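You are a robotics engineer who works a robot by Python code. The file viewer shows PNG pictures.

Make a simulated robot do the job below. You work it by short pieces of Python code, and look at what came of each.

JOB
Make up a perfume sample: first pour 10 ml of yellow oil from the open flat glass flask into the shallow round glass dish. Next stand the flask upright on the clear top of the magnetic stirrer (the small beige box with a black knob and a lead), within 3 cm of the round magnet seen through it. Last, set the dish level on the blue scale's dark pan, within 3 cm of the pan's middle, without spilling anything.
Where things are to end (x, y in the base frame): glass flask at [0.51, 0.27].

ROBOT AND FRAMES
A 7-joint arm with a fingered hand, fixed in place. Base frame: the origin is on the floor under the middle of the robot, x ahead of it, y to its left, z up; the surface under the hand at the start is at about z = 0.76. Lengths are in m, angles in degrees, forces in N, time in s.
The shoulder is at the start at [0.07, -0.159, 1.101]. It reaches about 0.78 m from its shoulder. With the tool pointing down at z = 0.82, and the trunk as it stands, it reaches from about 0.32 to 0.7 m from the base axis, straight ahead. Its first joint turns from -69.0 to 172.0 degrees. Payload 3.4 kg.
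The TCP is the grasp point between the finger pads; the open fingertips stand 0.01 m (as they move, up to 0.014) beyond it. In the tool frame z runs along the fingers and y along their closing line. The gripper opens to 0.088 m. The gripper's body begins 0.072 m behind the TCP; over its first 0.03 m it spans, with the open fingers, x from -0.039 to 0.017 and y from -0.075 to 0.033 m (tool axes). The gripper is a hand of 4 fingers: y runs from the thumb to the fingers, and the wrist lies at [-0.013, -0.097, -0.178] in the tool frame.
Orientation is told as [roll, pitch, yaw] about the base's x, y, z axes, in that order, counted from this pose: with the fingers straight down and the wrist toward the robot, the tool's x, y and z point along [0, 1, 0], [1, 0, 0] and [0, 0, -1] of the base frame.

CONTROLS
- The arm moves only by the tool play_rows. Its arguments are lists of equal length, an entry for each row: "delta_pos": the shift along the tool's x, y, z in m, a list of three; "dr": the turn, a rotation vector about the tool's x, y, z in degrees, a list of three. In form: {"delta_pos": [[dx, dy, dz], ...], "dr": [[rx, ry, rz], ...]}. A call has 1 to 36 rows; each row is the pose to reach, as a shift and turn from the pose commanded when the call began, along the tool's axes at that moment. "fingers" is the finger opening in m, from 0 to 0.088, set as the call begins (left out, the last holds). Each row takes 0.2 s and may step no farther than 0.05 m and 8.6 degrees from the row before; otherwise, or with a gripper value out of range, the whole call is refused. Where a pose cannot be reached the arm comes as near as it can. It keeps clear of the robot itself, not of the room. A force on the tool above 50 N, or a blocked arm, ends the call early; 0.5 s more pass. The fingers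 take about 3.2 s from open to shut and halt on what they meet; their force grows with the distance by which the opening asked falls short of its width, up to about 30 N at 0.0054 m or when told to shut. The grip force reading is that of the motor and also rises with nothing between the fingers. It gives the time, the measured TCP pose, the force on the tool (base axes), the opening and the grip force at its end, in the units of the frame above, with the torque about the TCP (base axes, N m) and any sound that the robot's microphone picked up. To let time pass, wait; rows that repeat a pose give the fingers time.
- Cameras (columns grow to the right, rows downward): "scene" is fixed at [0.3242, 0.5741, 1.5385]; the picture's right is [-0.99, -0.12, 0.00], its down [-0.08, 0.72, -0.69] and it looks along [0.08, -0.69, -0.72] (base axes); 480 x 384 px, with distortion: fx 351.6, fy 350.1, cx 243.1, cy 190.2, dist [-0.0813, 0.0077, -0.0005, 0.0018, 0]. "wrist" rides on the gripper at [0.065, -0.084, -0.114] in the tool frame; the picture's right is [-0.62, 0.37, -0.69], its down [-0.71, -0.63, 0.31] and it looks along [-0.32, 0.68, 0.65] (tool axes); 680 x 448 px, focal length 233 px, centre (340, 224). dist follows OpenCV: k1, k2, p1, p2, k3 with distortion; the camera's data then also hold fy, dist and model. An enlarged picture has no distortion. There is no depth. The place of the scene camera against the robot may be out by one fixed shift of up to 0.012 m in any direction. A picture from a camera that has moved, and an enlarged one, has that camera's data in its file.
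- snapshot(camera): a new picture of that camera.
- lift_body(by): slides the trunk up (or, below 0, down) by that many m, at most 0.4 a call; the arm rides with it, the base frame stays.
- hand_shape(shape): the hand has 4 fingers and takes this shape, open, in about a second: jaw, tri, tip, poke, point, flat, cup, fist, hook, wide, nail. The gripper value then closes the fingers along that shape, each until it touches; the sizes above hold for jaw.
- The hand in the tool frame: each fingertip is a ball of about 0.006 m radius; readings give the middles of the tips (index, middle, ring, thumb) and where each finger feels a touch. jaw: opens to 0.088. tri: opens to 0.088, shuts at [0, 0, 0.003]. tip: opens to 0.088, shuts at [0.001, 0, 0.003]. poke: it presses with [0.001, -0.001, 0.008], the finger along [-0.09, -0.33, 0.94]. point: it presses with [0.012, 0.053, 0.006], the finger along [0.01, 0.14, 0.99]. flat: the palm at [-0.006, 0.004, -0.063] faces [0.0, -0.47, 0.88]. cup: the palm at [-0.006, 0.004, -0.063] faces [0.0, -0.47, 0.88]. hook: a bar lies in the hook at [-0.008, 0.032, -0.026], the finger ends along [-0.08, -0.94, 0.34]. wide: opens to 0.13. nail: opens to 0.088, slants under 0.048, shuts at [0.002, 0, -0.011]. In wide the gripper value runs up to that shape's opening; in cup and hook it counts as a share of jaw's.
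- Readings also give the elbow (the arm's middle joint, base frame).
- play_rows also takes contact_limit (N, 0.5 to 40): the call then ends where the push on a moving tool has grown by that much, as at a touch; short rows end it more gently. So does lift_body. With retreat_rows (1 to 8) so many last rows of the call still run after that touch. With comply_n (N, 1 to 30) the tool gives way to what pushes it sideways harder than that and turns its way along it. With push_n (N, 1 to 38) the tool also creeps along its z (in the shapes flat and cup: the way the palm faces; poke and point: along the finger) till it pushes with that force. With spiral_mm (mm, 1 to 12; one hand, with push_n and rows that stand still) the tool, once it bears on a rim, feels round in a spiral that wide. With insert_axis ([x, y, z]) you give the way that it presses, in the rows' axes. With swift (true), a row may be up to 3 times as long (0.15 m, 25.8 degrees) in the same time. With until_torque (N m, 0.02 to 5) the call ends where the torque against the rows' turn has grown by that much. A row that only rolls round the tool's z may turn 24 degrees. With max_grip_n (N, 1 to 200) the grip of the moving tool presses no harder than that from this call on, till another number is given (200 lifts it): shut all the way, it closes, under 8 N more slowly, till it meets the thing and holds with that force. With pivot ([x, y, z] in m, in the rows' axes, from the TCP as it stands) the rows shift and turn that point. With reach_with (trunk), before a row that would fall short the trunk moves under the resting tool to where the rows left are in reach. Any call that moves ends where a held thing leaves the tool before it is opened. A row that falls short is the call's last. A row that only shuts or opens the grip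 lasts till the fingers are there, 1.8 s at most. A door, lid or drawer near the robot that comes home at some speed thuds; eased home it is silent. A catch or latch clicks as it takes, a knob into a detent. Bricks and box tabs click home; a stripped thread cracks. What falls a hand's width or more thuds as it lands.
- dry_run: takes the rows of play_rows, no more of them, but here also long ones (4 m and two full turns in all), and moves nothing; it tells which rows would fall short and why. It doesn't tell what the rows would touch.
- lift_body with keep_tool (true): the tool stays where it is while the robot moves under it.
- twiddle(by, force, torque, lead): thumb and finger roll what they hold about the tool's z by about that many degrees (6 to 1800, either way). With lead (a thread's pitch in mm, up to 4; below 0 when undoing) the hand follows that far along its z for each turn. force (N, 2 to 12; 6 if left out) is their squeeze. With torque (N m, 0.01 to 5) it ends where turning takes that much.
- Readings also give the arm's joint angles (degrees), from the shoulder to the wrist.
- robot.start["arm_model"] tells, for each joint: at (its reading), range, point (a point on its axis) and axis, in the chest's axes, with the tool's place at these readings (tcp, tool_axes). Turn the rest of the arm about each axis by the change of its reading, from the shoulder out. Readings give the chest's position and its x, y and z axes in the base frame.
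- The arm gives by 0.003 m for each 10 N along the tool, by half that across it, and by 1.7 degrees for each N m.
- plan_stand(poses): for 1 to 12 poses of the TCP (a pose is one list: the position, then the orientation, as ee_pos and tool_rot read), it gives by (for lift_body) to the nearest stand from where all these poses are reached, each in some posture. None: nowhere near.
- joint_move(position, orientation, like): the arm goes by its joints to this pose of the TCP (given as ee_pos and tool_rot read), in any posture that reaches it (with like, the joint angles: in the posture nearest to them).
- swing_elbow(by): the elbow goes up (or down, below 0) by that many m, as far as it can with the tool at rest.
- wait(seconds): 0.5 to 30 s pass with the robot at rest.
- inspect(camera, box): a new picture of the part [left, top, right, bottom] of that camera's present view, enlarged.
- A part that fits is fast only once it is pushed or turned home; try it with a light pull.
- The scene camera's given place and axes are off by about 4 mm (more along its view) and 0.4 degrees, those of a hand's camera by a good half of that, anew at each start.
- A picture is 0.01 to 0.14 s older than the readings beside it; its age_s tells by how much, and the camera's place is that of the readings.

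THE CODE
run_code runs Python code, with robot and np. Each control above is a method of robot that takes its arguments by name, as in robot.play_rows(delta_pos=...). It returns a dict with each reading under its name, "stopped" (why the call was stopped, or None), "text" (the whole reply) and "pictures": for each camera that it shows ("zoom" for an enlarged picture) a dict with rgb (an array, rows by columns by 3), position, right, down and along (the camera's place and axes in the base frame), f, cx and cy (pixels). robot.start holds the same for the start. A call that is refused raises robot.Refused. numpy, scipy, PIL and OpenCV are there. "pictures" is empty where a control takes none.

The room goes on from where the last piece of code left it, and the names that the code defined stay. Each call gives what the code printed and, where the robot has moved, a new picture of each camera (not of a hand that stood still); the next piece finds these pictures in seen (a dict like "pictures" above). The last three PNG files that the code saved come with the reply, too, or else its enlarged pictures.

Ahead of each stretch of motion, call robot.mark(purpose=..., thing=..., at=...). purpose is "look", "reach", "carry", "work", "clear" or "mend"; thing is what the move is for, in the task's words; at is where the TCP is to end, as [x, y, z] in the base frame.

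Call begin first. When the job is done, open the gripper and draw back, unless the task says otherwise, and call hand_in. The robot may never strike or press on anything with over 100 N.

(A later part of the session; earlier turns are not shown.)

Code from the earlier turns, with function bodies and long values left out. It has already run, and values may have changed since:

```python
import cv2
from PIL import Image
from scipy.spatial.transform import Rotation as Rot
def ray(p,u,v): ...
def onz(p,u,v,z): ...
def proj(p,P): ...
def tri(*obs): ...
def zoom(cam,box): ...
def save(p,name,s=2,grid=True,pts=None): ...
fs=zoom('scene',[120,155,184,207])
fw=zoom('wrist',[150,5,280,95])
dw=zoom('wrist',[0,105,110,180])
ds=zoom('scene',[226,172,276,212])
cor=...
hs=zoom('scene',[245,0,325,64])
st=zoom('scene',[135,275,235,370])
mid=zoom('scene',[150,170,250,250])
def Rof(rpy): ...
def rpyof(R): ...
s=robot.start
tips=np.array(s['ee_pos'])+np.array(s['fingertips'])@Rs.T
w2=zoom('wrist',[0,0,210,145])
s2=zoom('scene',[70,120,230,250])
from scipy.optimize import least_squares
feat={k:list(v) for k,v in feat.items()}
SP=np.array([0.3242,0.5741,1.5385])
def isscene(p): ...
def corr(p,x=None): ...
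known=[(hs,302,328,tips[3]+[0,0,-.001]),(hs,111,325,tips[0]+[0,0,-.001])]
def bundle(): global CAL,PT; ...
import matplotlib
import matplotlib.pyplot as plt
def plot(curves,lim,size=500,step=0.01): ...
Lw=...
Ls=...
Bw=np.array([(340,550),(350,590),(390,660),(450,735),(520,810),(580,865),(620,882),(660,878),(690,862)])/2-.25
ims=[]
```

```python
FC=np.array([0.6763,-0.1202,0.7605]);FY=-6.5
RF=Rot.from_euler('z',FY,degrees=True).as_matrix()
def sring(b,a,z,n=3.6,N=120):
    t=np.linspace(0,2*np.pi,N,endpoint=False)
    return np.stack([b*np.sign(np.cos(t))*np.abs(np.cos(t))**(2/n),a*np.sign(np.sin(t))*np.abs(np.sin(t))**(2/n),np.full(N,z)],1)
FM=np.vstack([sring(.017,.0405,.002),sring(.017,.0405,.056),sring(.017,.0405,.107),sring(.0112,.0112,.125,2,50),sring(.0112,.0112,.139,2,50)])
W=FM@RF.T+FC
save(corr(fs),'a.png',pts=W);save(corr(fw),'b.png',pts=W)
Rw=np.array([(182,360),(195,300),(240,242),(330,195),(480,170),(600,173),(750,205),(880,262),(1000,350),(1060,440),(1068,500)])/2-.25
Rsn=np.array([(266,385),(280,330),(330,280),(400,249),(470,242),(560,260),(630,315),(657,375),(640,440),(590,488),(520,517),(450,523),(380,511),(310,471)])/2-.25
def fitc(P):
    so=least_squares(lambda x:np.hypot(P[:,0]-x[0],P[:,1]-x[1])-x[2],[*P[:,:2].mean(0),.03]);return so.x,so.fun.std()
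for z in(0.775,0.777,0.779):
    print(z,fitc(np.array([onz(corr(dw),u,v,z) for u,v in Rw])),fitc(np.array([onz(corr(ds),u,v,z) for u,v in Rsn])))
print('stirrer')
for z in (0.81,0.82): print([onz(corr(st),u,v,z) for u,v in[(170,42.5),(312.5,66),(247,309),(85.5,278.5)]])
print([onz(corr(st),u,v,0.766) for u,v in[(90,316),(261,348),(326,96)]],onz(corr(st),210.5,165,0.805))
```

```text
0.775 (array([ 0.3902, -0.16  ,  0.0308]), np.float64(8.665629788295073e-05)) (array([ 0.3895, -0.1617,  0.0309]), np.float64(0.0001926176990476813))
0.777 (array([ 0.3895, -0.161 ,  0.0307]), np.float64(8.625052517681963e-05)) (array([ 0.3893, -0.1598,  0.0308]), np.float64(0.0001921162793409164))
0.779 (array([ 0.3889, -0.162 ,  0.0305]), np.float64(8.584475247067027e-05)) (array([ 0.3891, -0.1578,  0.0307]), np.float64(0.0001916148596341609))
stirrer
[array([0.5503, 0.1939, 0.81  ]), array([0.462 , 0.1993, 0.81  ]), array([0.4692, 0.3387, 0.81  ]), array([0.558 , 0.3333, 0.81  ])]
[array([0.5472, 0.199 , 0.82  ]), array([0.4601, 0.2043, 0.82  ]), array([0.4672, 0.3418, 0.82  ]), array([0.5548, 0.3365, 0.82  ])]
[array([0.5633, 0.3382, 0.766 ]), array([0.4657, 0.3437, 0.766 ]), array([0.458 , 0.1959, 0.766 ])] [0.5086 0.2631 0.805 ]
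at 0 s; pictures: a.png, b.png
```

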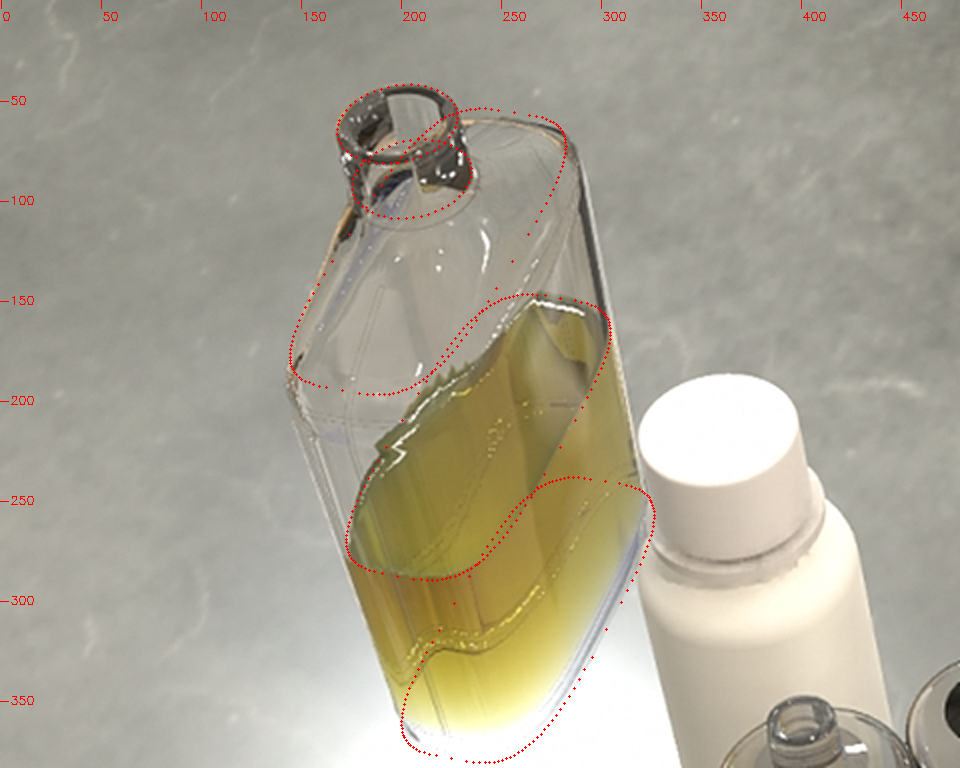

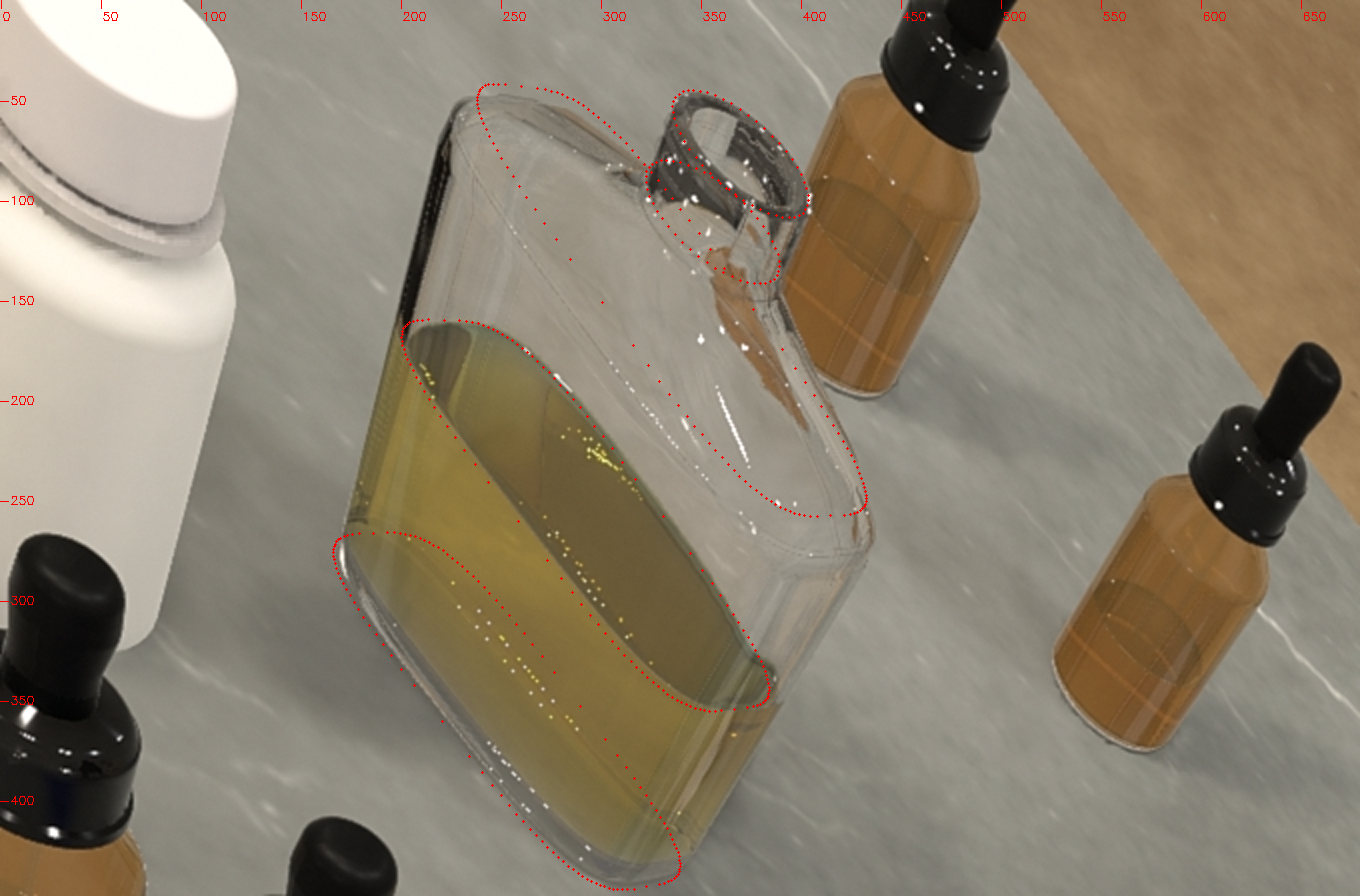

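```python
AM=robot.start['arm_model'];q0=np.array(AM['at']);QR=np.array(AM['range']);AP=np.array(AM['point']);AA=np.array(AM['axis']);AA/=np.linalg.norm(AA,axis=1)[:,None]
CH=np.array(s['chest position']);CA=np.array(s['chest axes']).T
def fk(q,dz=0):
    R=np.eye(3);t=np.zeros(3);pts=[]
    for i in range(7):
        pts.append(R@AP[i]+t)
        Ri=Rot.from_rotvec(AA[i]*np.radians(q[i]-q0[i])).as_matrix()
        t=t+R@(AP[i]-Ri@AP[i]);R=R@Ri
    o=CH+[0,0,dz]
    return CA@(R@np.array(AM['tcp'])+t)+o,CA@R@np.array(AM['tool_axes']).T,np.array(pts)@CA.T+o
def ik(p,R,qi,dz=0,w=0.002):
    mid_=QR.mean(1);half=(QR[:,1]-QR[:,0])/2
    def f(q):
        P,Q,_=fk(q,dz);return np.r_[(P-p),0.2*Rot.from_matrix(Q@R.T).as_rotvec(),w*((q-mid_)/half)**4]
    so=least_squares(f,np.clip(qi,QR[:,0]+.1,QR[:,1]-.1),bounds=(QR[:,0],QR[:,1]),max_nfev=80)
    return so.x,np.linalg.norm(so.fun[:6])
# pour model
def cav(a=.0402,b=.0162,n=3.4,z0=.005,zs=.099,zn=.121,rn=.0085,H=.139,h=.0007):
    x,y,z=np.meshgrid(np.arange(-b+h/2,b,h),np.arange(-a+h/2,a,h),np.arange(z0+h/2,H,h),indexing='ij')
    u=np.clip((z-zs)/(zn-zs),0,1)**1.4;A=a+(rn-a)*u;B=b+(rn-b)*u;N=n+(2-n)*u
    m=np.abs(x/B)**N+np.abs(y/A)**N<=1
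    return y[m],z[m],h**3*1e6
cy_,cz_,dv=cav()
V0=(cz_<.056).sum()*dv;print('V0',V0,'cap',len(cz_)*dv)
def Vret(th):
    t=np.radians(th);return ((-cy_*np.sin(t)+cz_*np.cos(t))<(-.0085*np.sin(t)+.139*np.cos(t))).sum()*dv
print([(t,round(Vret(t),1)) for t in range(70,96,2)])
def Rflask(psi,th): return Rot.from_euler('z',psi-90,degrees=True).as_matrix()@Rot.from_euler('x',-th,degrees=True).as_matrix()
def Rg(al):
    a=np.radians(al);return np.array([[0,np.cos(a),np.sin(a)],[1,0,0],[0,np.sin(a),-np.cos(a)]]).T
DC=np.array([0.3895,-0.1605,0.776]);LIP=np.array([0,.0105,.139])
G=np.array([0,-0.002,0.076])
for al in(45,):
  for dz in(0,0.1):
    q,e=ik(FC+RF@G,RF@Rg(al),q0,dz);print('grasp',al,dz,q.round(),round(e,4),fk(q,dz)[2][[3,5]].round(3).tolist())
    for psi in(135,110,83.5,70,60,50,40):
        R=Rflask(psi,87);p=DC+[0,0,.04]+R@(G-LIP)
        q,e=ik(p,R@Rg(al),q,dz);print(' pour',psi,q.round(),round(e,4),fk(q,dz)[2][[3,5]].round(3).tolist())
```

```text
V0 120.362473 cap 254.319065
[(70, np.float64(195.5)), (72, np.float64(185.5)), (74, np.float64(175.2)), (76, np.float64(164.9)), (78, np.float64(154.5)), (80, np.float64(144.3)), (82, np.float64(134.2)), (84, np.float64(124.2)), (86, np.float64(114.3)), (88, np.float64(104.5)), (90, np.float64(93.6)), (92, np.float64(84.9)), (94, np.float64(75.1))]
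grasp 45 0 [ 88.  38.  62.  61. -20. -16.  -6.] 0.0 [[0.306, -0.311, 1.077], [0.565, -0.245, 0.953]]
 pour 135 [132.  28.   0. 138.  -9.  57. -81.] 0.0 [[0.273, -0.291, 1.243], [0.288, -0.196, 0.966]]
 pour 110 [128.  23.  10. 140.  21.  71. -76.] 0.0 [[0.293, -0.263, 1.237], [0.283, -0.15, 0.966]]
 pour 83.5 [126.  13.  18. 135.  54.  75. -65.] 0.0 [[0.309, -0.212, 1.238], [0.298, -0.104, 0.966]]
 pour 70 [125.  10.  21. 131.  69.  76. -62.] 0.0 [[0.313, -0.2, 1.236], [0.314, -0.084, 0.966]]
 pour 60 [124.   9.  23. 128.  80.  77. -61.] 0.0 [[0.316, -0.193, 1.233], [0.329, -0.072, 0.966]]
 pour 50 [123.   8.  24. 124.  89.  78. -60.] 0.0 [[0.318, -0.189, 1.23], [0.345, -0.063, 0.966]]
 pour 40 [122.   8.  25. 119.  99.  80. -58.] 0.0 [[0.32, -0.187, 1.225], [0.362, -0.057, 0.966]]
grasp 45 0.1 [ 83.  11.   4.  38. -92.  36. 118.] 0.0 [[0.34, -0.21, 1.14], [0.565, -0.245, 0.953]]
 pour 135 [105.  35.  11. 123. -15.  64. -86.] 0.0 [[0.303, -0.314, 1.235], [0.288, -0.196, 0.966]]
 pour 110 [105.  18.  11. 125.  15.  76. -68.] 0.0 [[0.337, -0.239, 1.241], [0.283, -0.15, 0.966]]
 pour 83.5 [104.   9.  16. 121.  46.  78. -58.] 0.0 [[0.346, -0.198, 1.24], [0.298, -0.104, 0.966]]
 pour 70 [103.   8.  19. 117.  61.  78. -55.] 0.0 [[0.347, -0.189, 1.238], [0.314, -0.084, 0.966]]
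 pour 60 [103.   7.  21. 114.  71.  78. -54.] 0.0 [[0.348, -0.185, 1.236], [0.329, -0.072, 0.966]]
 pour 50 [102.   7.  23. 110.  80.  78. -53.] 0.0 [[0.349, -0.182, 1.234], [0.345, -0.063, 0.966]]
 pour 40 [102.   7.  24. 106.  89.  79. -53.] 0.0 [[0.349, -0.181, 1.231], [0.362, -0.057, 0.966]]
at 0 s; pictures: none, as the robot has not moved
```

```python
s3=zoom('scene',[160,70,260,165]);w3=zoom('wrist',[215,120,395,270]);save(s3,'a.png');save(w3,'b.png')
s4=zoom('scene',[145,225,245,305]);save(s4,'c.png')
```

```text
at 0 s; pictures: a.png, b.png, c.png
```

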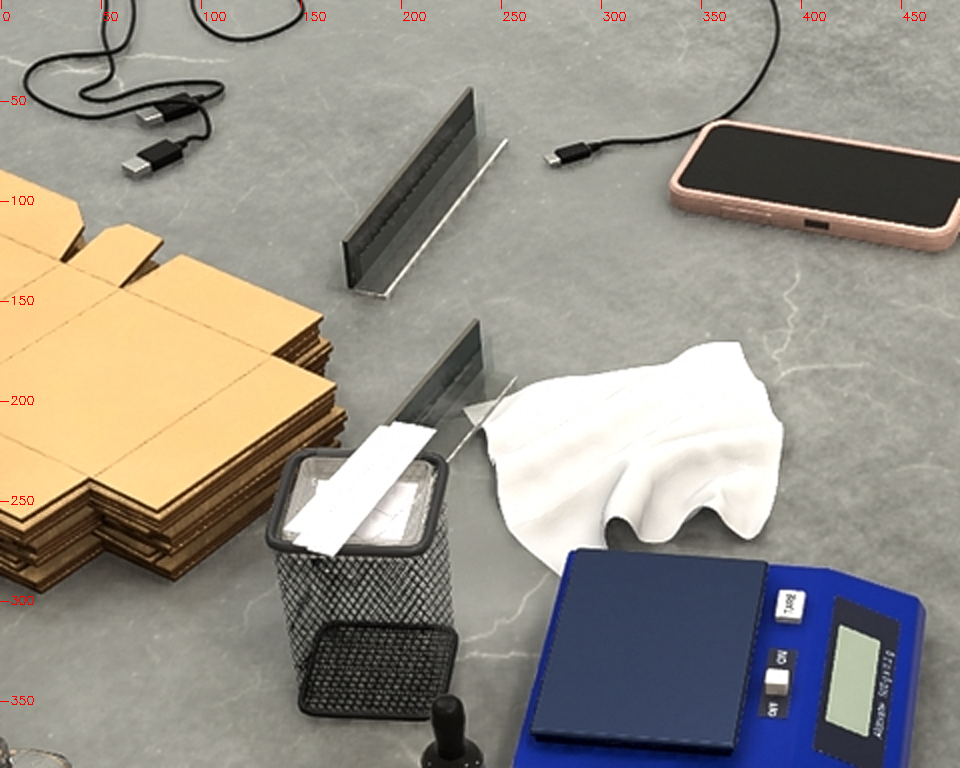

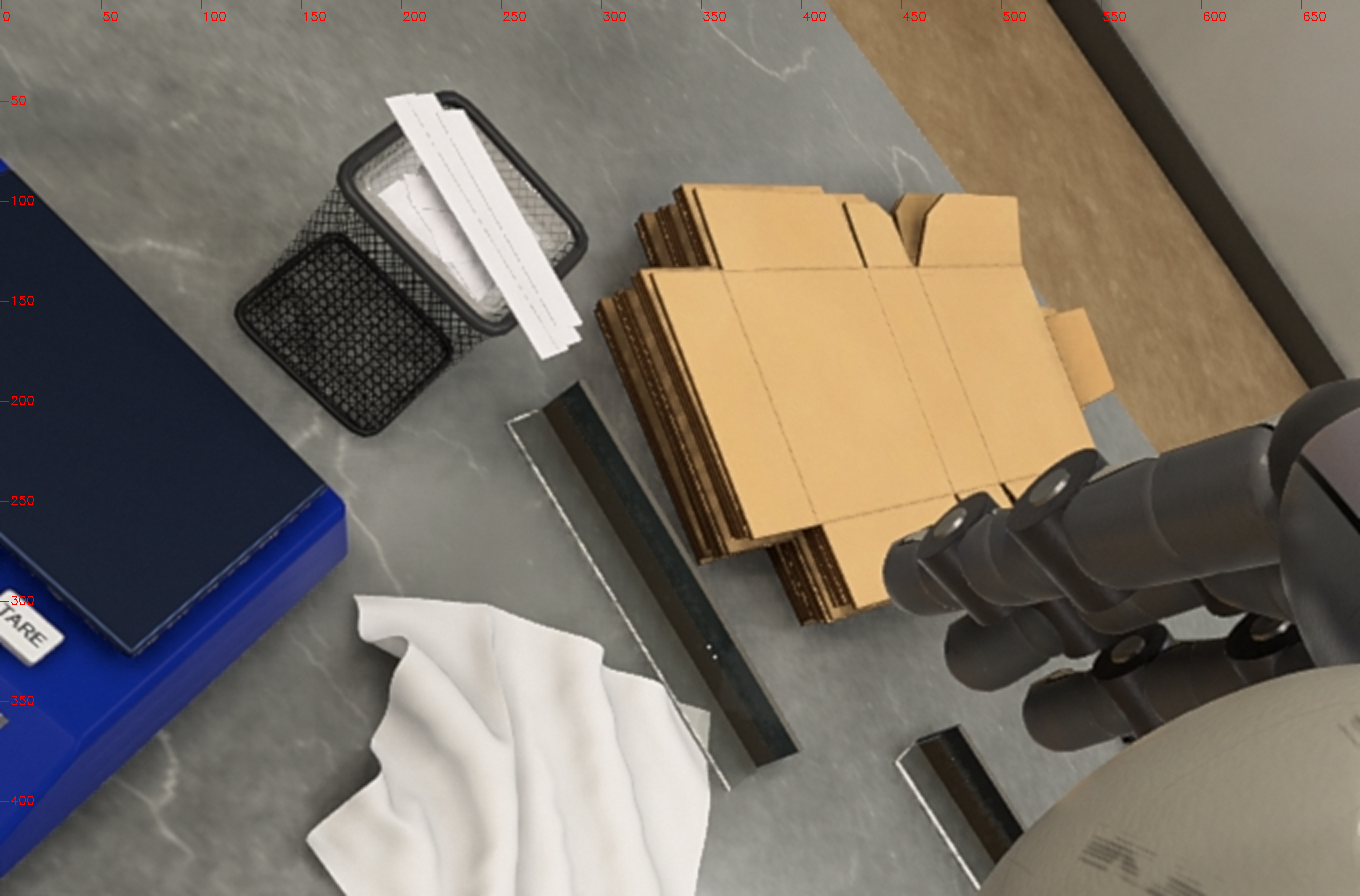

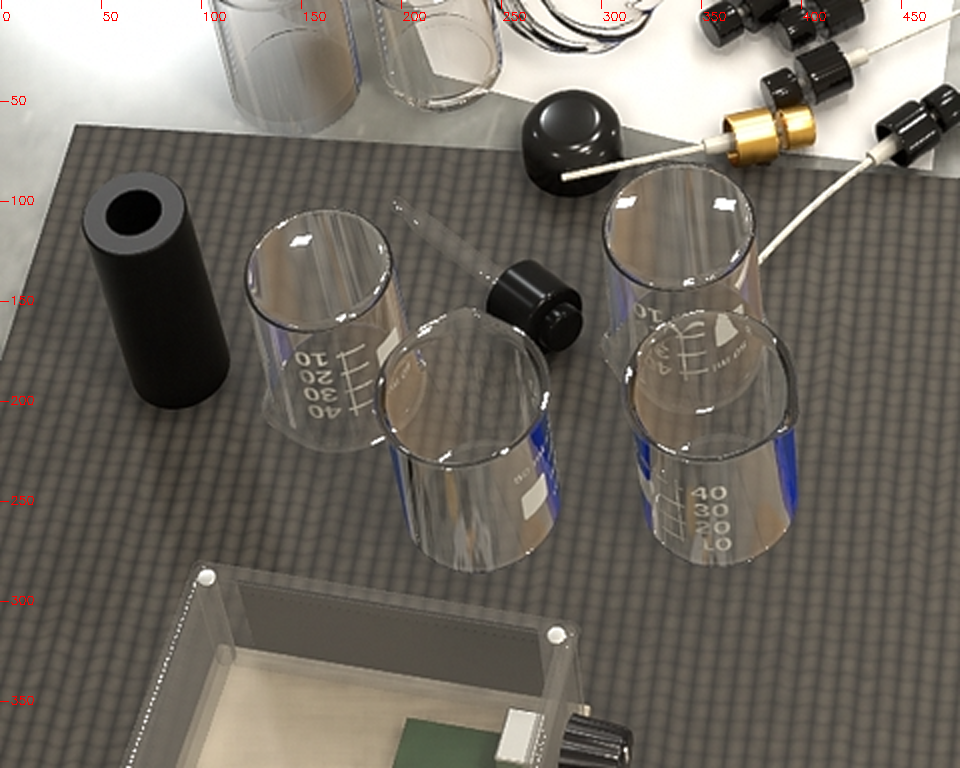

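```python
from scipy.spatial.transform import Slerp, RotationSpline
from scipy.interpolate import CubicSpline, PchipInterpolator
print('strip',tri((corr(s3),167,277),(corr(w3),193,50)),tri((corr(s3),218,214),(corr(w3),271,179)))
print('table pts',tri((corr(s3),258,189),(corr(w3),365,395)),tri((corr(s3),86,290),(corr(w3),298,152)))
CMD=[np.array(s['ee_pos']),Rof(s['tool_rot'])]
LOG=[]
def rows(poses):
    p0,R0_=CMD
    return dict(delta_pos=[(R0_.T@(p-p0)).tolist() for p,R in poses],dr=[np.degrees(Rot.from_matrix(R0_.T@R).as_rotvec()).tolist() for p,R in poses])
def dry(poses): return robot.dry_run(**rows(poses))['text']
def play(poses,quiet=False,**kw):
    global last
    r=robot.play_rows(**rows(poses),**kw);last=r;LOG.append(r)
    if r['stopped']: CMD[:]=[np.array(r['ee_pos']),Rof(r['tool_rot'])]
    else: CMD[:]=[np.array(poses[-1][0]),poses[-1][1]]
    if not quiet: print(r['text']);print('cmd',CMD[0],rpyof(CMD[1]))
    return r
def path(way,n,start=None):
    way=[tuple(start or CMD)]+list(way)
    d=[max(np.linalg.norm(b[0]-a[0])/.05,np.degrees(Rot.from_matrix(a[1].T@b[1]).magnitude())/8.6,1e-4) for a,b in zip(way,way[1:])]
    t=np.r_[0,np.cumsum(d)];t/=t[-1]
    u=np.arange(1,n+1)/n;v=np.minimum(1,np.minimum(u-.5/n,1-u+.5/n)/.28);u=np.cumsum(v)/v.sum();u[-1]=1
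    P=PchipInterpolator(t,np.array([w[0] for w in way]))(u)
    Rm=way[len(way)//2][1]
    rv=PchipInterpolator(t,np.array([Rot.from_matrix(w[1]@Rm.T).as_rotvec() for w in way]))(u)
    out=[(p,Rot.from_rotvec(r).as_matrix()@Rm) for p,r in zip(P,rv)]
    al=[way[0]]+out
    print('max step %.3f m %.1f deg'%(max(np.linalg.norm(b[0]-a[0]) for a,b in zip(al,al[1:])),max(np.degrees(Rot.from_matrix(a[1].T@b[1]).magnitude()) for a,b in zip(al,al[1:]))))
    return out
AL=47;G=np.array([0,-0.001,0.074]);RG=Rg(AL)
def fbase(p,psi,th=0):
    R=Rflask(psi,th);return np.array(p)+R@G,R@RG
def flip(p,psi,th):
    R=Rflask(psi,th);return np.array(p)+R@(G-LIP),R@RG
gp=fbase(FC,83.5);pre=(gp[0]-0.10*gp[1][:,2],gp[1])
for psi in(60,50):
    plan=[pre,gp,fbase(FC+[0,0,.14],83.5),fbase([.52,-.2,.91],70),flip(DC+[0,-.02,.24],psi,20),flip(DC+[0,0,.14],psi,45),flip(DC+[0,0,.08],psi,65),flip(DC+[0,0,.05],psi,78),flip(DC+[0,0,.04],psi,86),flip(DC+[0,0,.04],psi,93),flip(DC+[0,0,.08],psi,65),flip(DC+[0,0,.14],psi,45),flip(DC+[0,0.02,.24],70,10),fbase([.47,.1,.89],100),fbase([.51,.267,.811],110)]
    print(dry(plan))
```

```text
strip (array([ 0.5928, -0.2985,  0.8568]), [0.0002, 0.0002]) (array([ 0.5683, -0.3872,  0.8573]), [0.0, 0.0])
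table pts (array([ 0.5714, -0.5658,  0.7625]), [0.0005, 0.0005]) (array([ 0.6983, -0.39  ,  0.7637]), [0.0008, 0.0008])
would fall short: row 5, 6, 7, 8, 12, 13, 14 (row 5: joint 1, 4 at its end (1 is at the shoulder); short by 0.04 m and 6.0 degrees; another posture of the arm reaches the last pose; with reach_with the robot looks for a place from which the rows are in reach)
fingertips at the last pose, as now bent (base frame): [[0.557, 0.289, 0.886], [0.561, 0.281, 0.875], [0.565, 0.27, 0.867], [0.465, 0.251, 0.883]]
would fall short: row 5, 6, 7, 8, 12, 13, 14 (row 5: joint 1, 4 at its end (1 is at the shoulder); short by 0.056 m and 10.0 degrees; another posture of the arm reaches the last pose; with reach_with the robot looks for a place from which the rows are in reach)
fingertips at the last pose, as now bent (base frame): [[0.557, 0.289, 0.886], [0.561, 0.281, 0.875], [0.565, 0.27, 0.867], [0.465, 0.251, 0.883]]
at 0 s; pictures: scene, wrist
```

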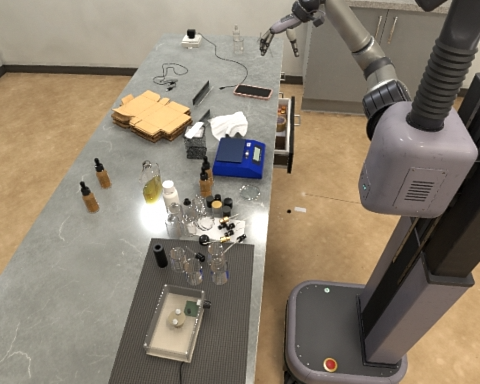

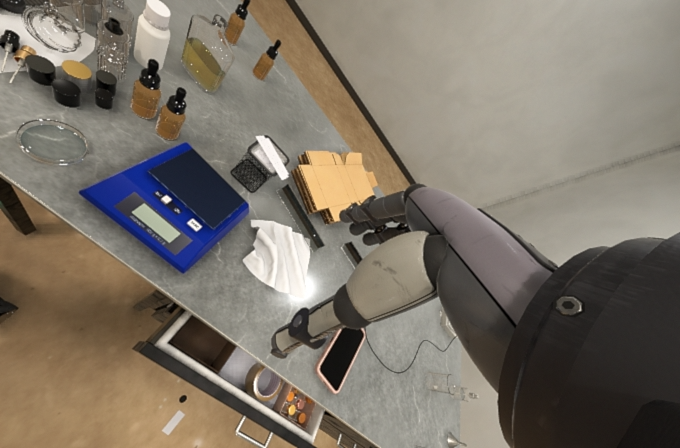

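```python
FC[2]=0.762
LIP=np.array([0,.0105,.1375]);G=np.array([0,-0.001,0.073])
gp=fbase(FC,83.5);pre=(gp[0]-0.095*gp[1][:,2],gp[1])
robot.mark(purpose='reach',thing='glass flask',at=gp[0].tolist())
Rmid=Slerp([0,1],Rot.from_matrix([CMD[1],gp[1]]))(0.8).as_matrix()
r=play(path([(np.array([.61,-.27,.975]),Rmid),pre],16),fingers=0.066)
```

```text
max step 0.043 m 4.9 deg
time_s: 4.5
ee_pos: [0.6693, -0.1887, 0.8979]
tool_rot: [46.7, 0.0, -6.6]
ft_force: [0.1, 0.8, -0.5]
moment: [-0.01, 0.0, 0.01]
grip_width: 0.0658
grip_force: 0.0
shape: jaw
fingertips: [[0.0049, 0.0391, 0.0038], [-0.0088, 0.0391, 0.0028], [-0.0223, 0.0402, 0.0], [-0.0001, -0.0397, 0.002]]
joint angles: [90.2, 48.3, 71.0, 62.7, -32.7, -27.4, 1.5]
elbow: [0.2765, -0.3507, 1.0904]
joints allow a turn about the tool's z of: [80.0, -40.0]
trunk travel left (down, up): [-0.723, 0.117]
chest position: [0.0002, -0.0015, 1.0995]
chest axes: [[1.0, 0.0, -0.0009], [0.0, 1.0, 0.0015], [0.0009, -0.0015, 1.0]]
cmd [ 0.6683 -0.1902  0.8998] [47.   0.  -6.5]
at 5 s; pictures: scene, wrist
```

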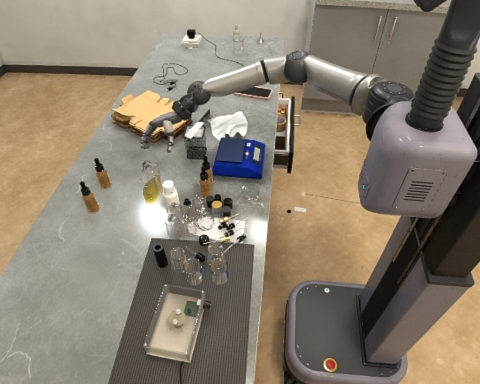

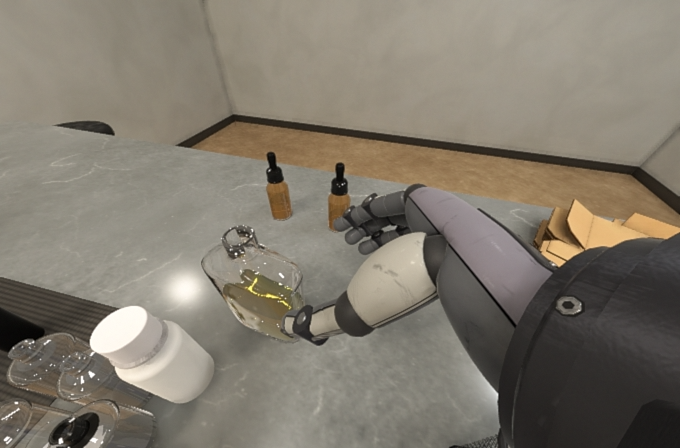

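```python
fw2=zoom('wrist',[160,215,360,347]);w5=zoom('wrist',[20,140,400,448])
FM=np.vstack([sring(.017,.0405,.002),sring(.0162,.0402,.0545),sring(.018,.0422,.098),sring(.0112,.0112,.122,2,50),sring(.0112,.0112,.1375,2,50)])
W=FM@RF.T+FC
save(corr(fw2),'a.png',pts=W);save(w5,'b.png')
print(fw2['position'],seen['wrist']['position'])
```

```text
[ 0.5819 -0.2159  1.0226] [ 0.5819 -0.2159  1.0226]
at 5 s; pictures: a.png, b.png
```

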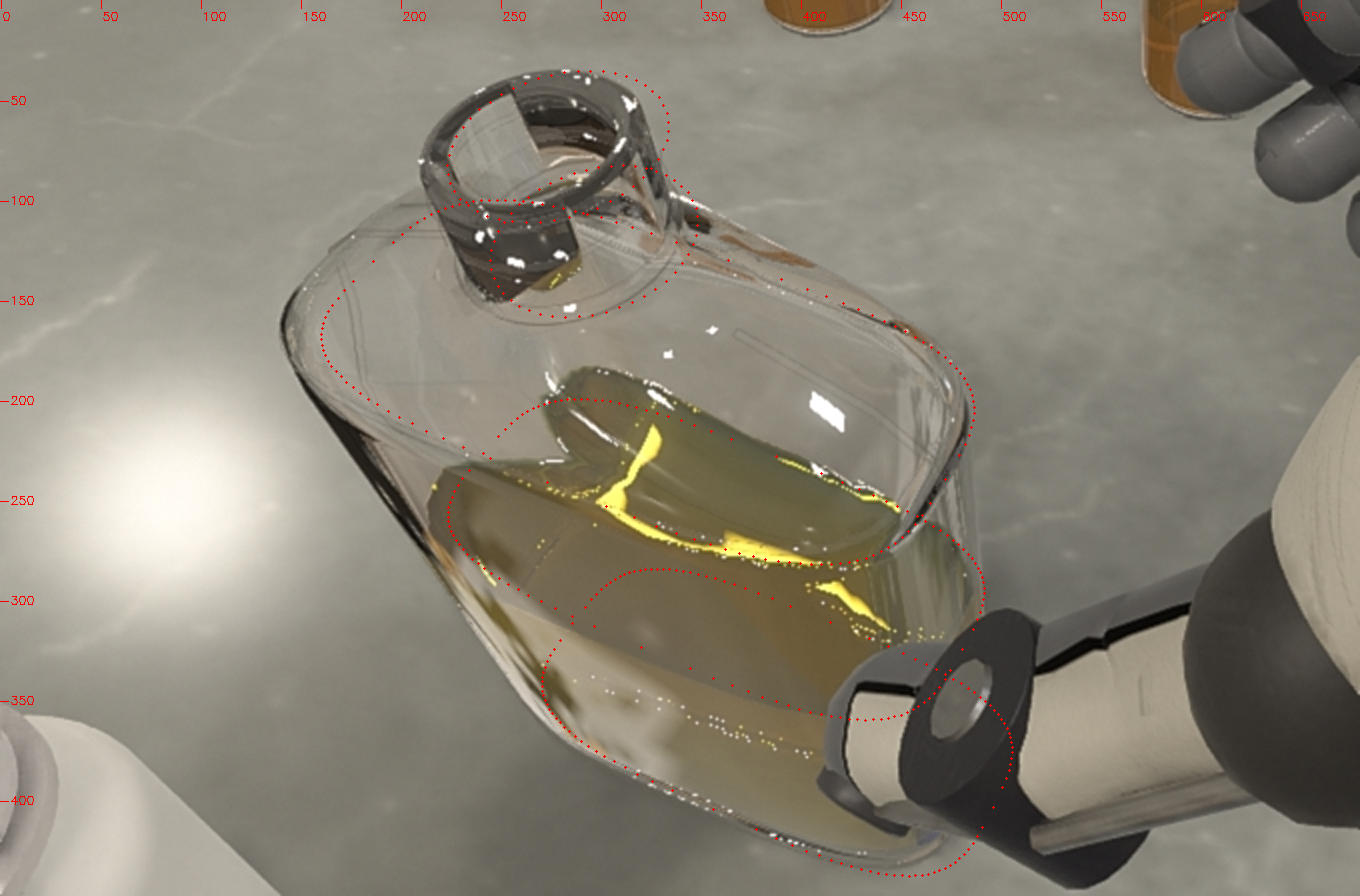

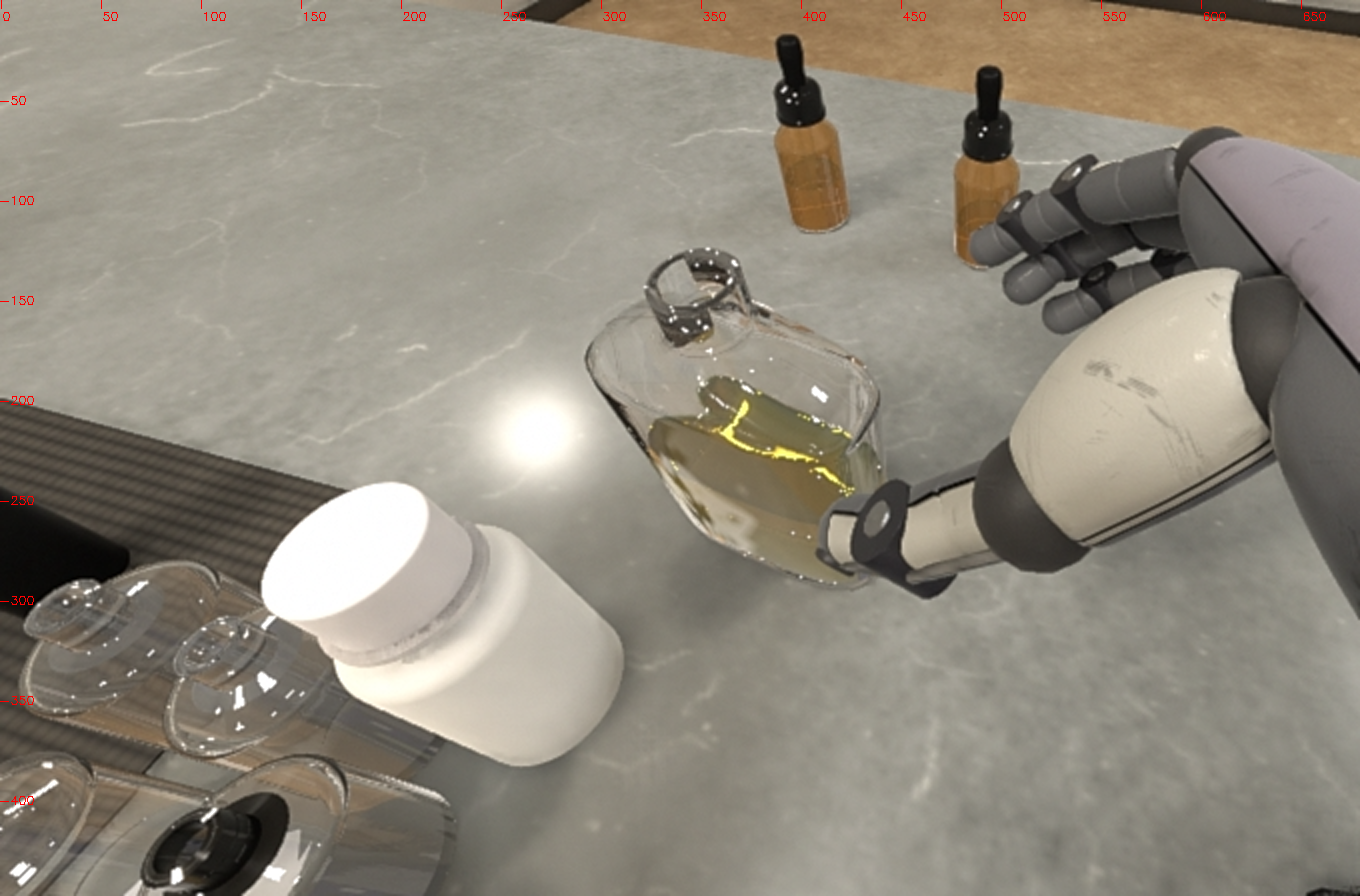

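```python
feat['mouth'].append((fw2,266,72.5));feat['white'].append((w5,172.5,276));feat['drop3'].append((w5,494,38));feat['blk'].append((w5,94,430))
bundle()
FC[:2]=PT['mouth'][:2]
FM=np.vstack([sring(.017,.041,.002),sring(.0162,.0408,.0545),sring(.0182,.043,.098),sring(.0108,.0108,.121,2,50),sring(.0108,.0108,PT['mouth'][2]-FC[2],2,50)])
W=FM@RF.T+FC
save(corr(fw2),'a.png',pts=W);save(corr(fw),'b.png',pts=W);save(corr(fs),'c.png',pts=W)
```

```text
CAL [-0.0023 -0.0039  0.0046] [-0.0437 -0.3191 -0.0592] [-0.001  -0.0011 -0.002 ] [ 0.1571  0.0668 -0.0845]
pan1 [ 0.5077 -0.2509  0.8139] [0.0001, 0.0001]
pan2 [ 0.4264 -0.2512  0.8132] [0.0001, 0.0001]
pan3 [ 0.4265 -0.3698  0.8132] [0.0004, 0.0004]
pan4 [ 0.5081 -0.3702  0.8126] [0.0004, 0.0004]
l1 [ 0.3928 -0.3442  0.8025] [0.0001, 0.0001]
l2 [ 0.3755 -0.3441  0.795 ] [0.0002, 0.0002]
l3 [ 0.3757 -0.2826  0.795 ] [0.0, 0.0]
l4 [ 0.393  -0.2825  0.8023] [0.0001, 0.0001]
mouth [ 0.6751 -0.1176  0.9026] [0.0001, 0.0003, 0.0002]
gold [ 0.4785 -0.0854  0.7921] [0.0, 0.0]
grey1 [ 0.5021 -0.1032  0.7928] [0.0006, 0.0006]
grey2 [ 0.4484 -0.0711  0.7912] [0.0001, 0.0001]
blk [ 0.5548 -0.0568  0.8344] [0.0003, 0.0009, 0.0009]
white [ 0.6048 -0.0709  0.8755] [0.0003, 0.0003, 0.0002]
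drop1 [ 0.5233 -0.1481  0.872 ] [0.0004, 0.0004]
drop2 [ 0.5255 -0.1931  0.8716] [0.0003, 0.0003]
drop3 [ 0.8458 -0.1479  0.8731] [0.0001, 0.0006, 0.0006]
dish [ 0.3893 -0.1572  0.7792] [0.0006, 0.0006]
rib [ 0.5303 -0.0822  0.823 ] [0.0, 0.0]
at 5 s; pictures: a.png, b.png, c.png
```

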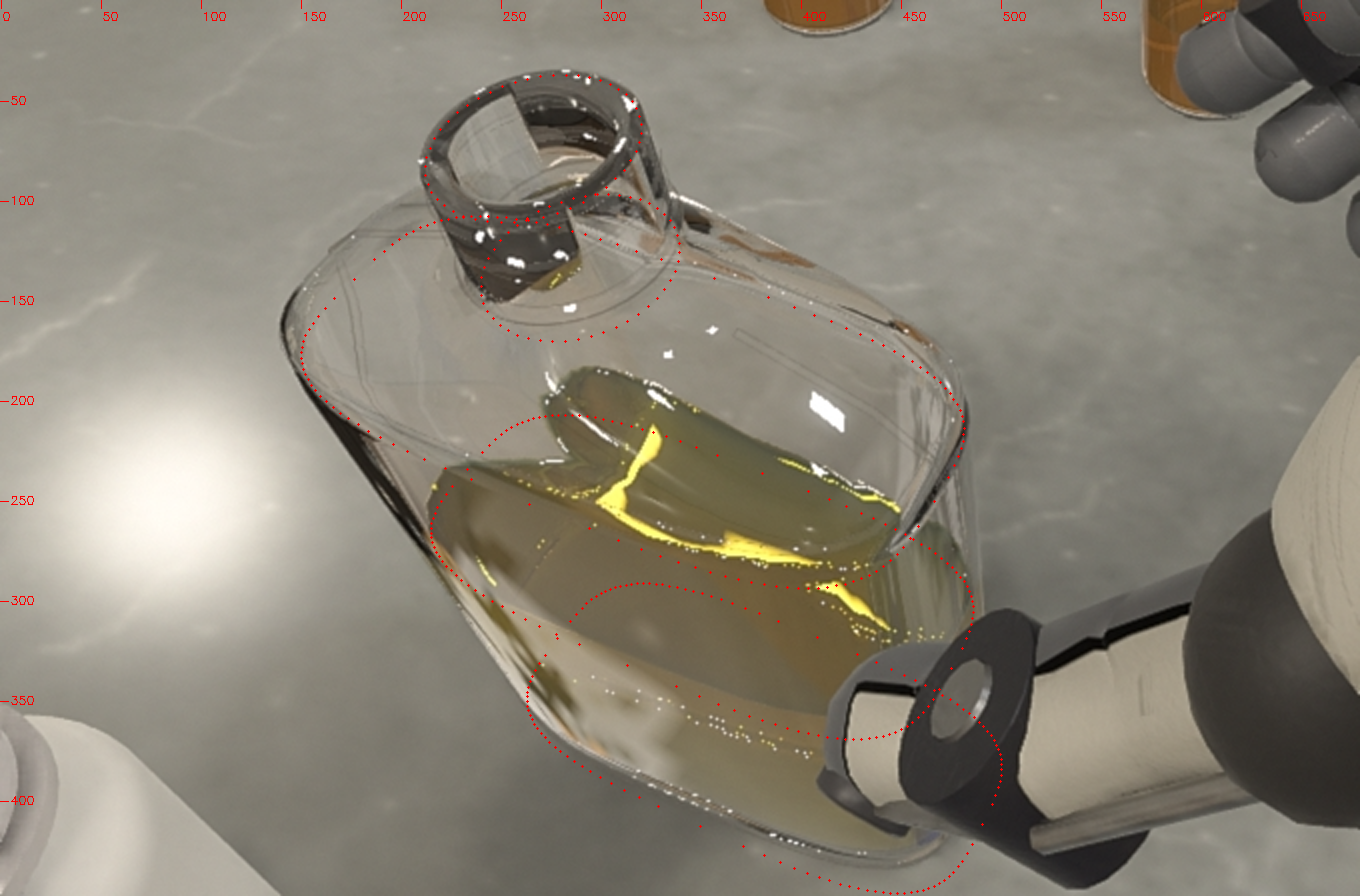

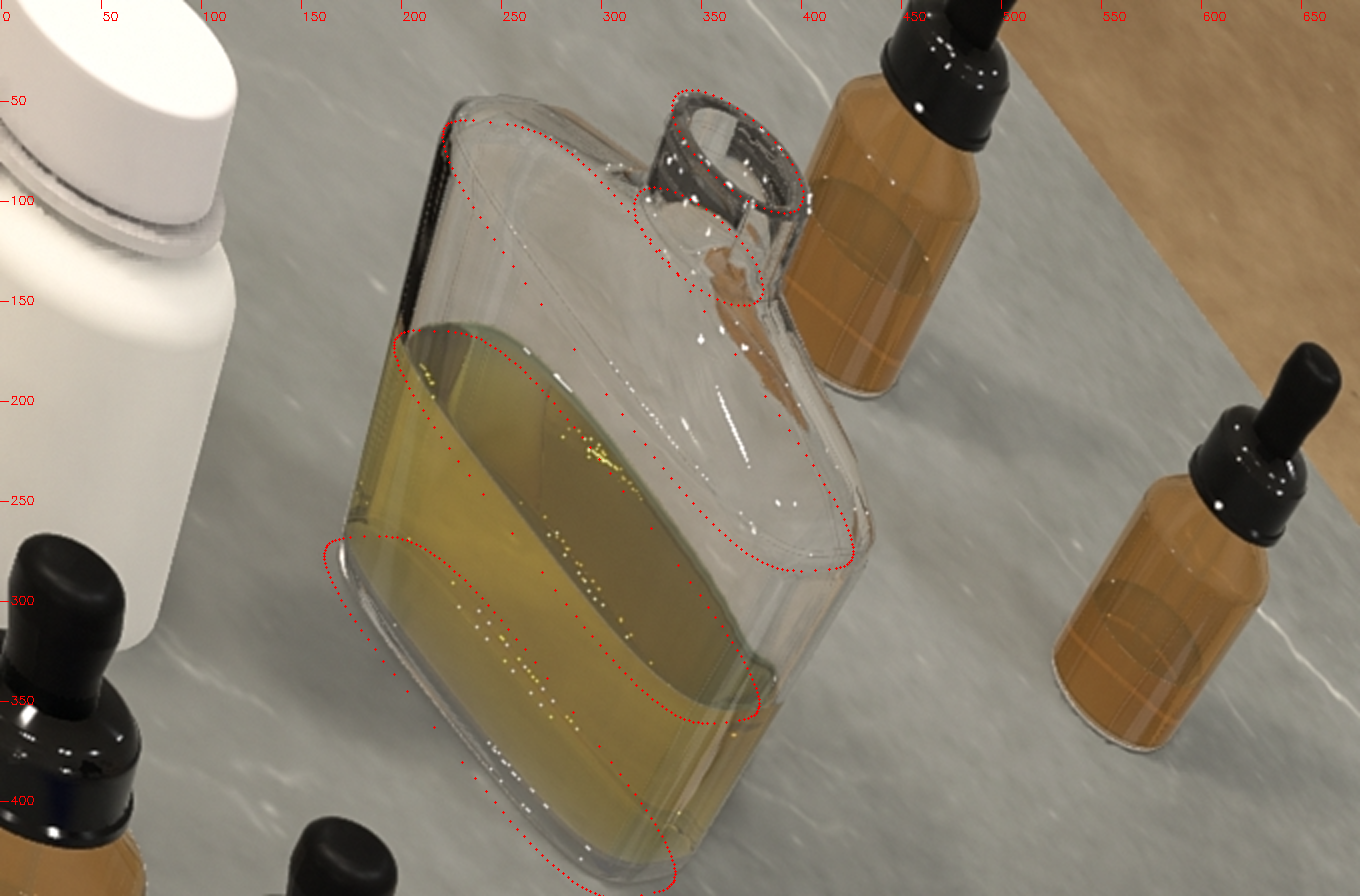

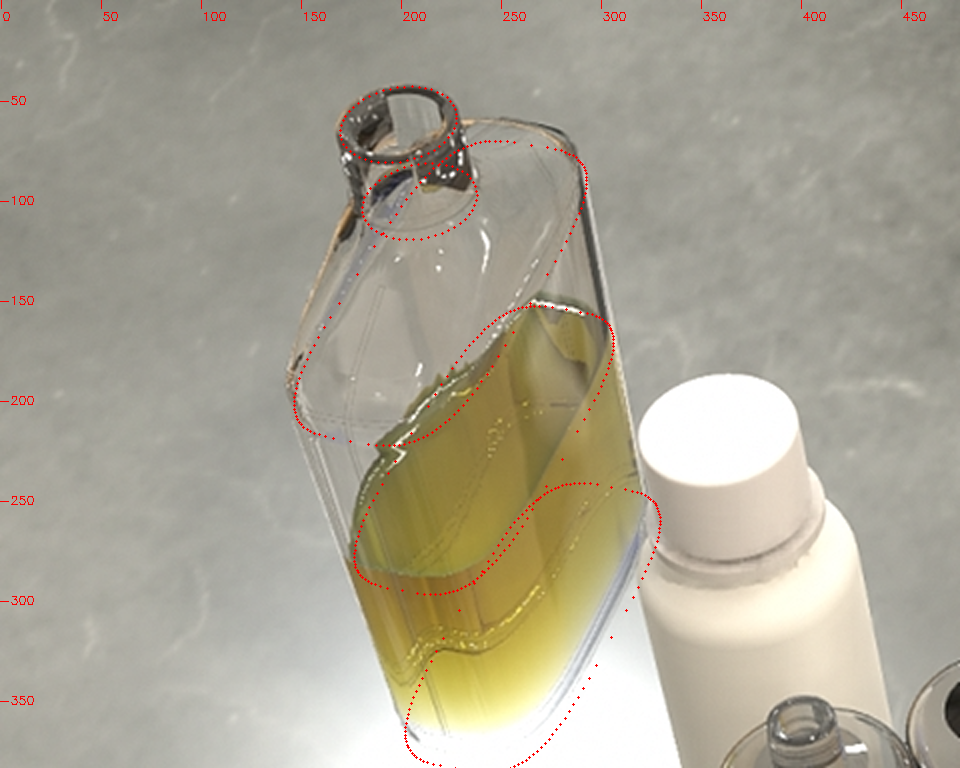

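```python
FC=np.array([0.6753,-0.1174,0.765])
def sync(r=None):
    r=r or last;CMD[:]=[np.array(r['ee_pos']),Rof(r['tool_rot'])]
sync()
gp=fbase(FC,83.5)
robot.mark(purpose='reach',thing='glass flask',at=gp[0].tolist())
r=play(path([gp],9))
g1=zoom('wrist',[160,100,480,340]);save(g1,'a.png')
```

```text
max step 0.014 m 0.0 deg
time_s: 6.8
ee_pos: [0.6761, -0.1192, 0.839]
tool_rot: [47.2, 0.1, -6.6]
ft_force: [-0.1, 0.1, -1.0]
moment: [-0.01, 0.03, 0.0]
grip_width: 0.0658
grip_force: 0.1
shape: jaw
fingertips: [[0.0049, 0.0391, 0.0038], [-0.0088, 0.0391, 0.0028], [-0.0223, 0.0402, 0.0], [-0.0001, -0.0397, 0.002]]
joint angles: [81.1, 39.6, 74.0, 60.7, -35.3, -18.2, 3.2]
elbow: [0.3014, -0.3147, 1.0596]
joints allow a turn about the tool's z of: [80.0, -40.0]
trunk travel left (down, up): [-0.723, 0.117]
chest position: [0.0026, -0.0007, 1.1021]
chest axes: [[1.0, 0.0, -0.001], [0.0, 1.0, 0.0013], [0.001, -0.0013, 1.0]]
cmd [ 0.6752 -0.1184  0.838 ] [47.   0.  -6.5]
at 7 s; pictures: scene, wrist, a.png
```

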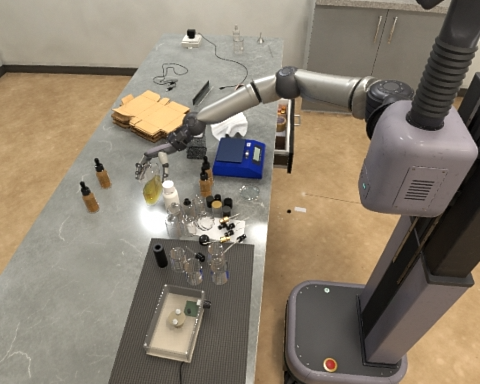

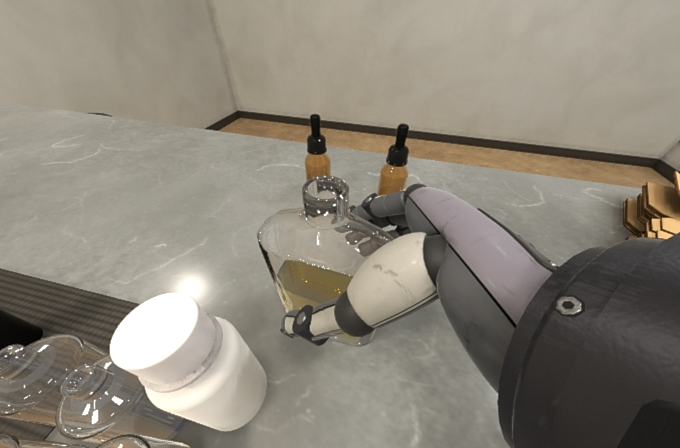

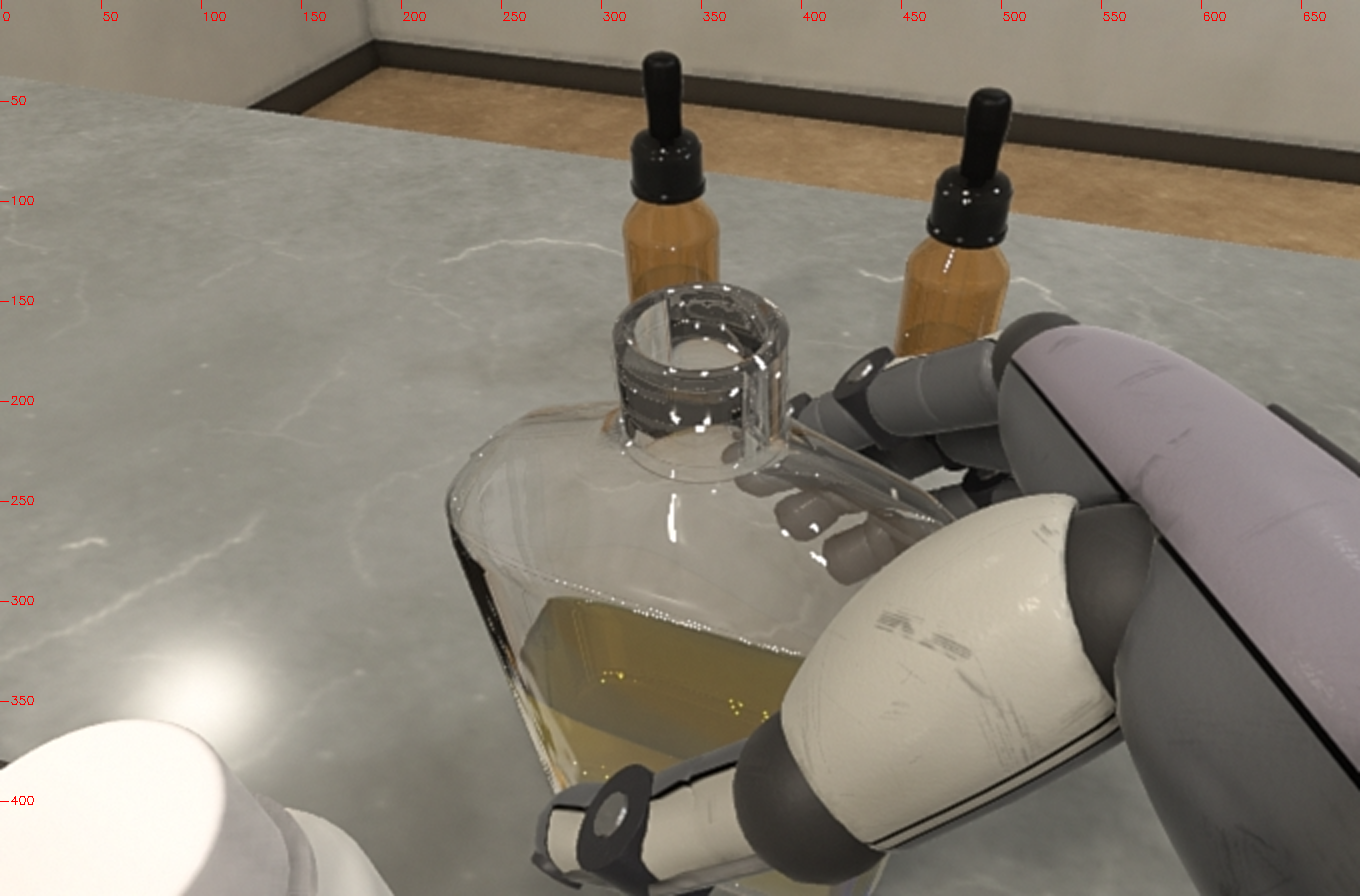

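```python
X,e=tri((corr(g1),350.5,165),(corr(fw2),266,72.5),(corr(fs),199,62));print(X,e,Rof(last['tool_rot']).T@(X-last['ee_pos']))
g1b=zoom('wrist',[235,170,425,320]);g1pose=(np.array(last['ee_pos']),Rof(last['tool_rot']))
fs0=zoom('scene',[120,155,184,207])
if abs((Rof(last['tool_rot']).T@(X-last['ee_pos']))[1])<0.003:
    r=play([tuple(CMD)]*2,fingers=0.0)
g2=zoom('wrist',[235,170,425,320]);save(g1b,'a.png');save(g2,'b.png')
```

```text
[ 0.6749 -0.1173  0.9026] [0.0003, 0.0001, 0.0002] [ 0.0478 -0.0015 -0.0419]
time_s: 9.0
ee_pos: [0.6762, -0.1188, 0.8387]
tool_rot: [47.2, 0.0, -6.5]
ft_force: [0.9, 0.4, 1.1]
mean force: [0.46, 0.0, 0.16]
moment: [-0.04, -0.06, 0.01]
grip_width: 0.0279
grip_force: 29.7
shape: jaw
fingertips: [[0.0032, 0.0226, 0.0023], [-0.0103, 0.0232, 0.0026], [-0.0238, 0.0215, 0.0001], [0.0013, -0.0219, 0.0026]]
touch: [[0.0025, 0.0204, 0.0028], [-0.0098, 0.019, 0.0032], [-0.0231, 0.0174, -0.0004], [0.0, -0.0185, 0.0022]]
joint angles: [81.0, 39.6, 74.1, 60.7, -35.3, -18.1, 3.1]
elbow: [0.3014, -0.3147, 1.0596]
joints allow a turn about the tool's z of: [80.0, -40.0]
trunk travel left (down, up): [-0.723, 0.117]
chest position: [0.0028, -0.0007, 1.102]
chest axes: [[1.0, 0.0, -0.0011], [0.0, 1.0, 0.0013], [0.0011, -0.0013, 1.0]]
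cmd [ 0.6752 -0.1184  0.838 ] [47.   0.  -6.5]
at 9 s; pictures: scene, wrist, a.png, b.png
```

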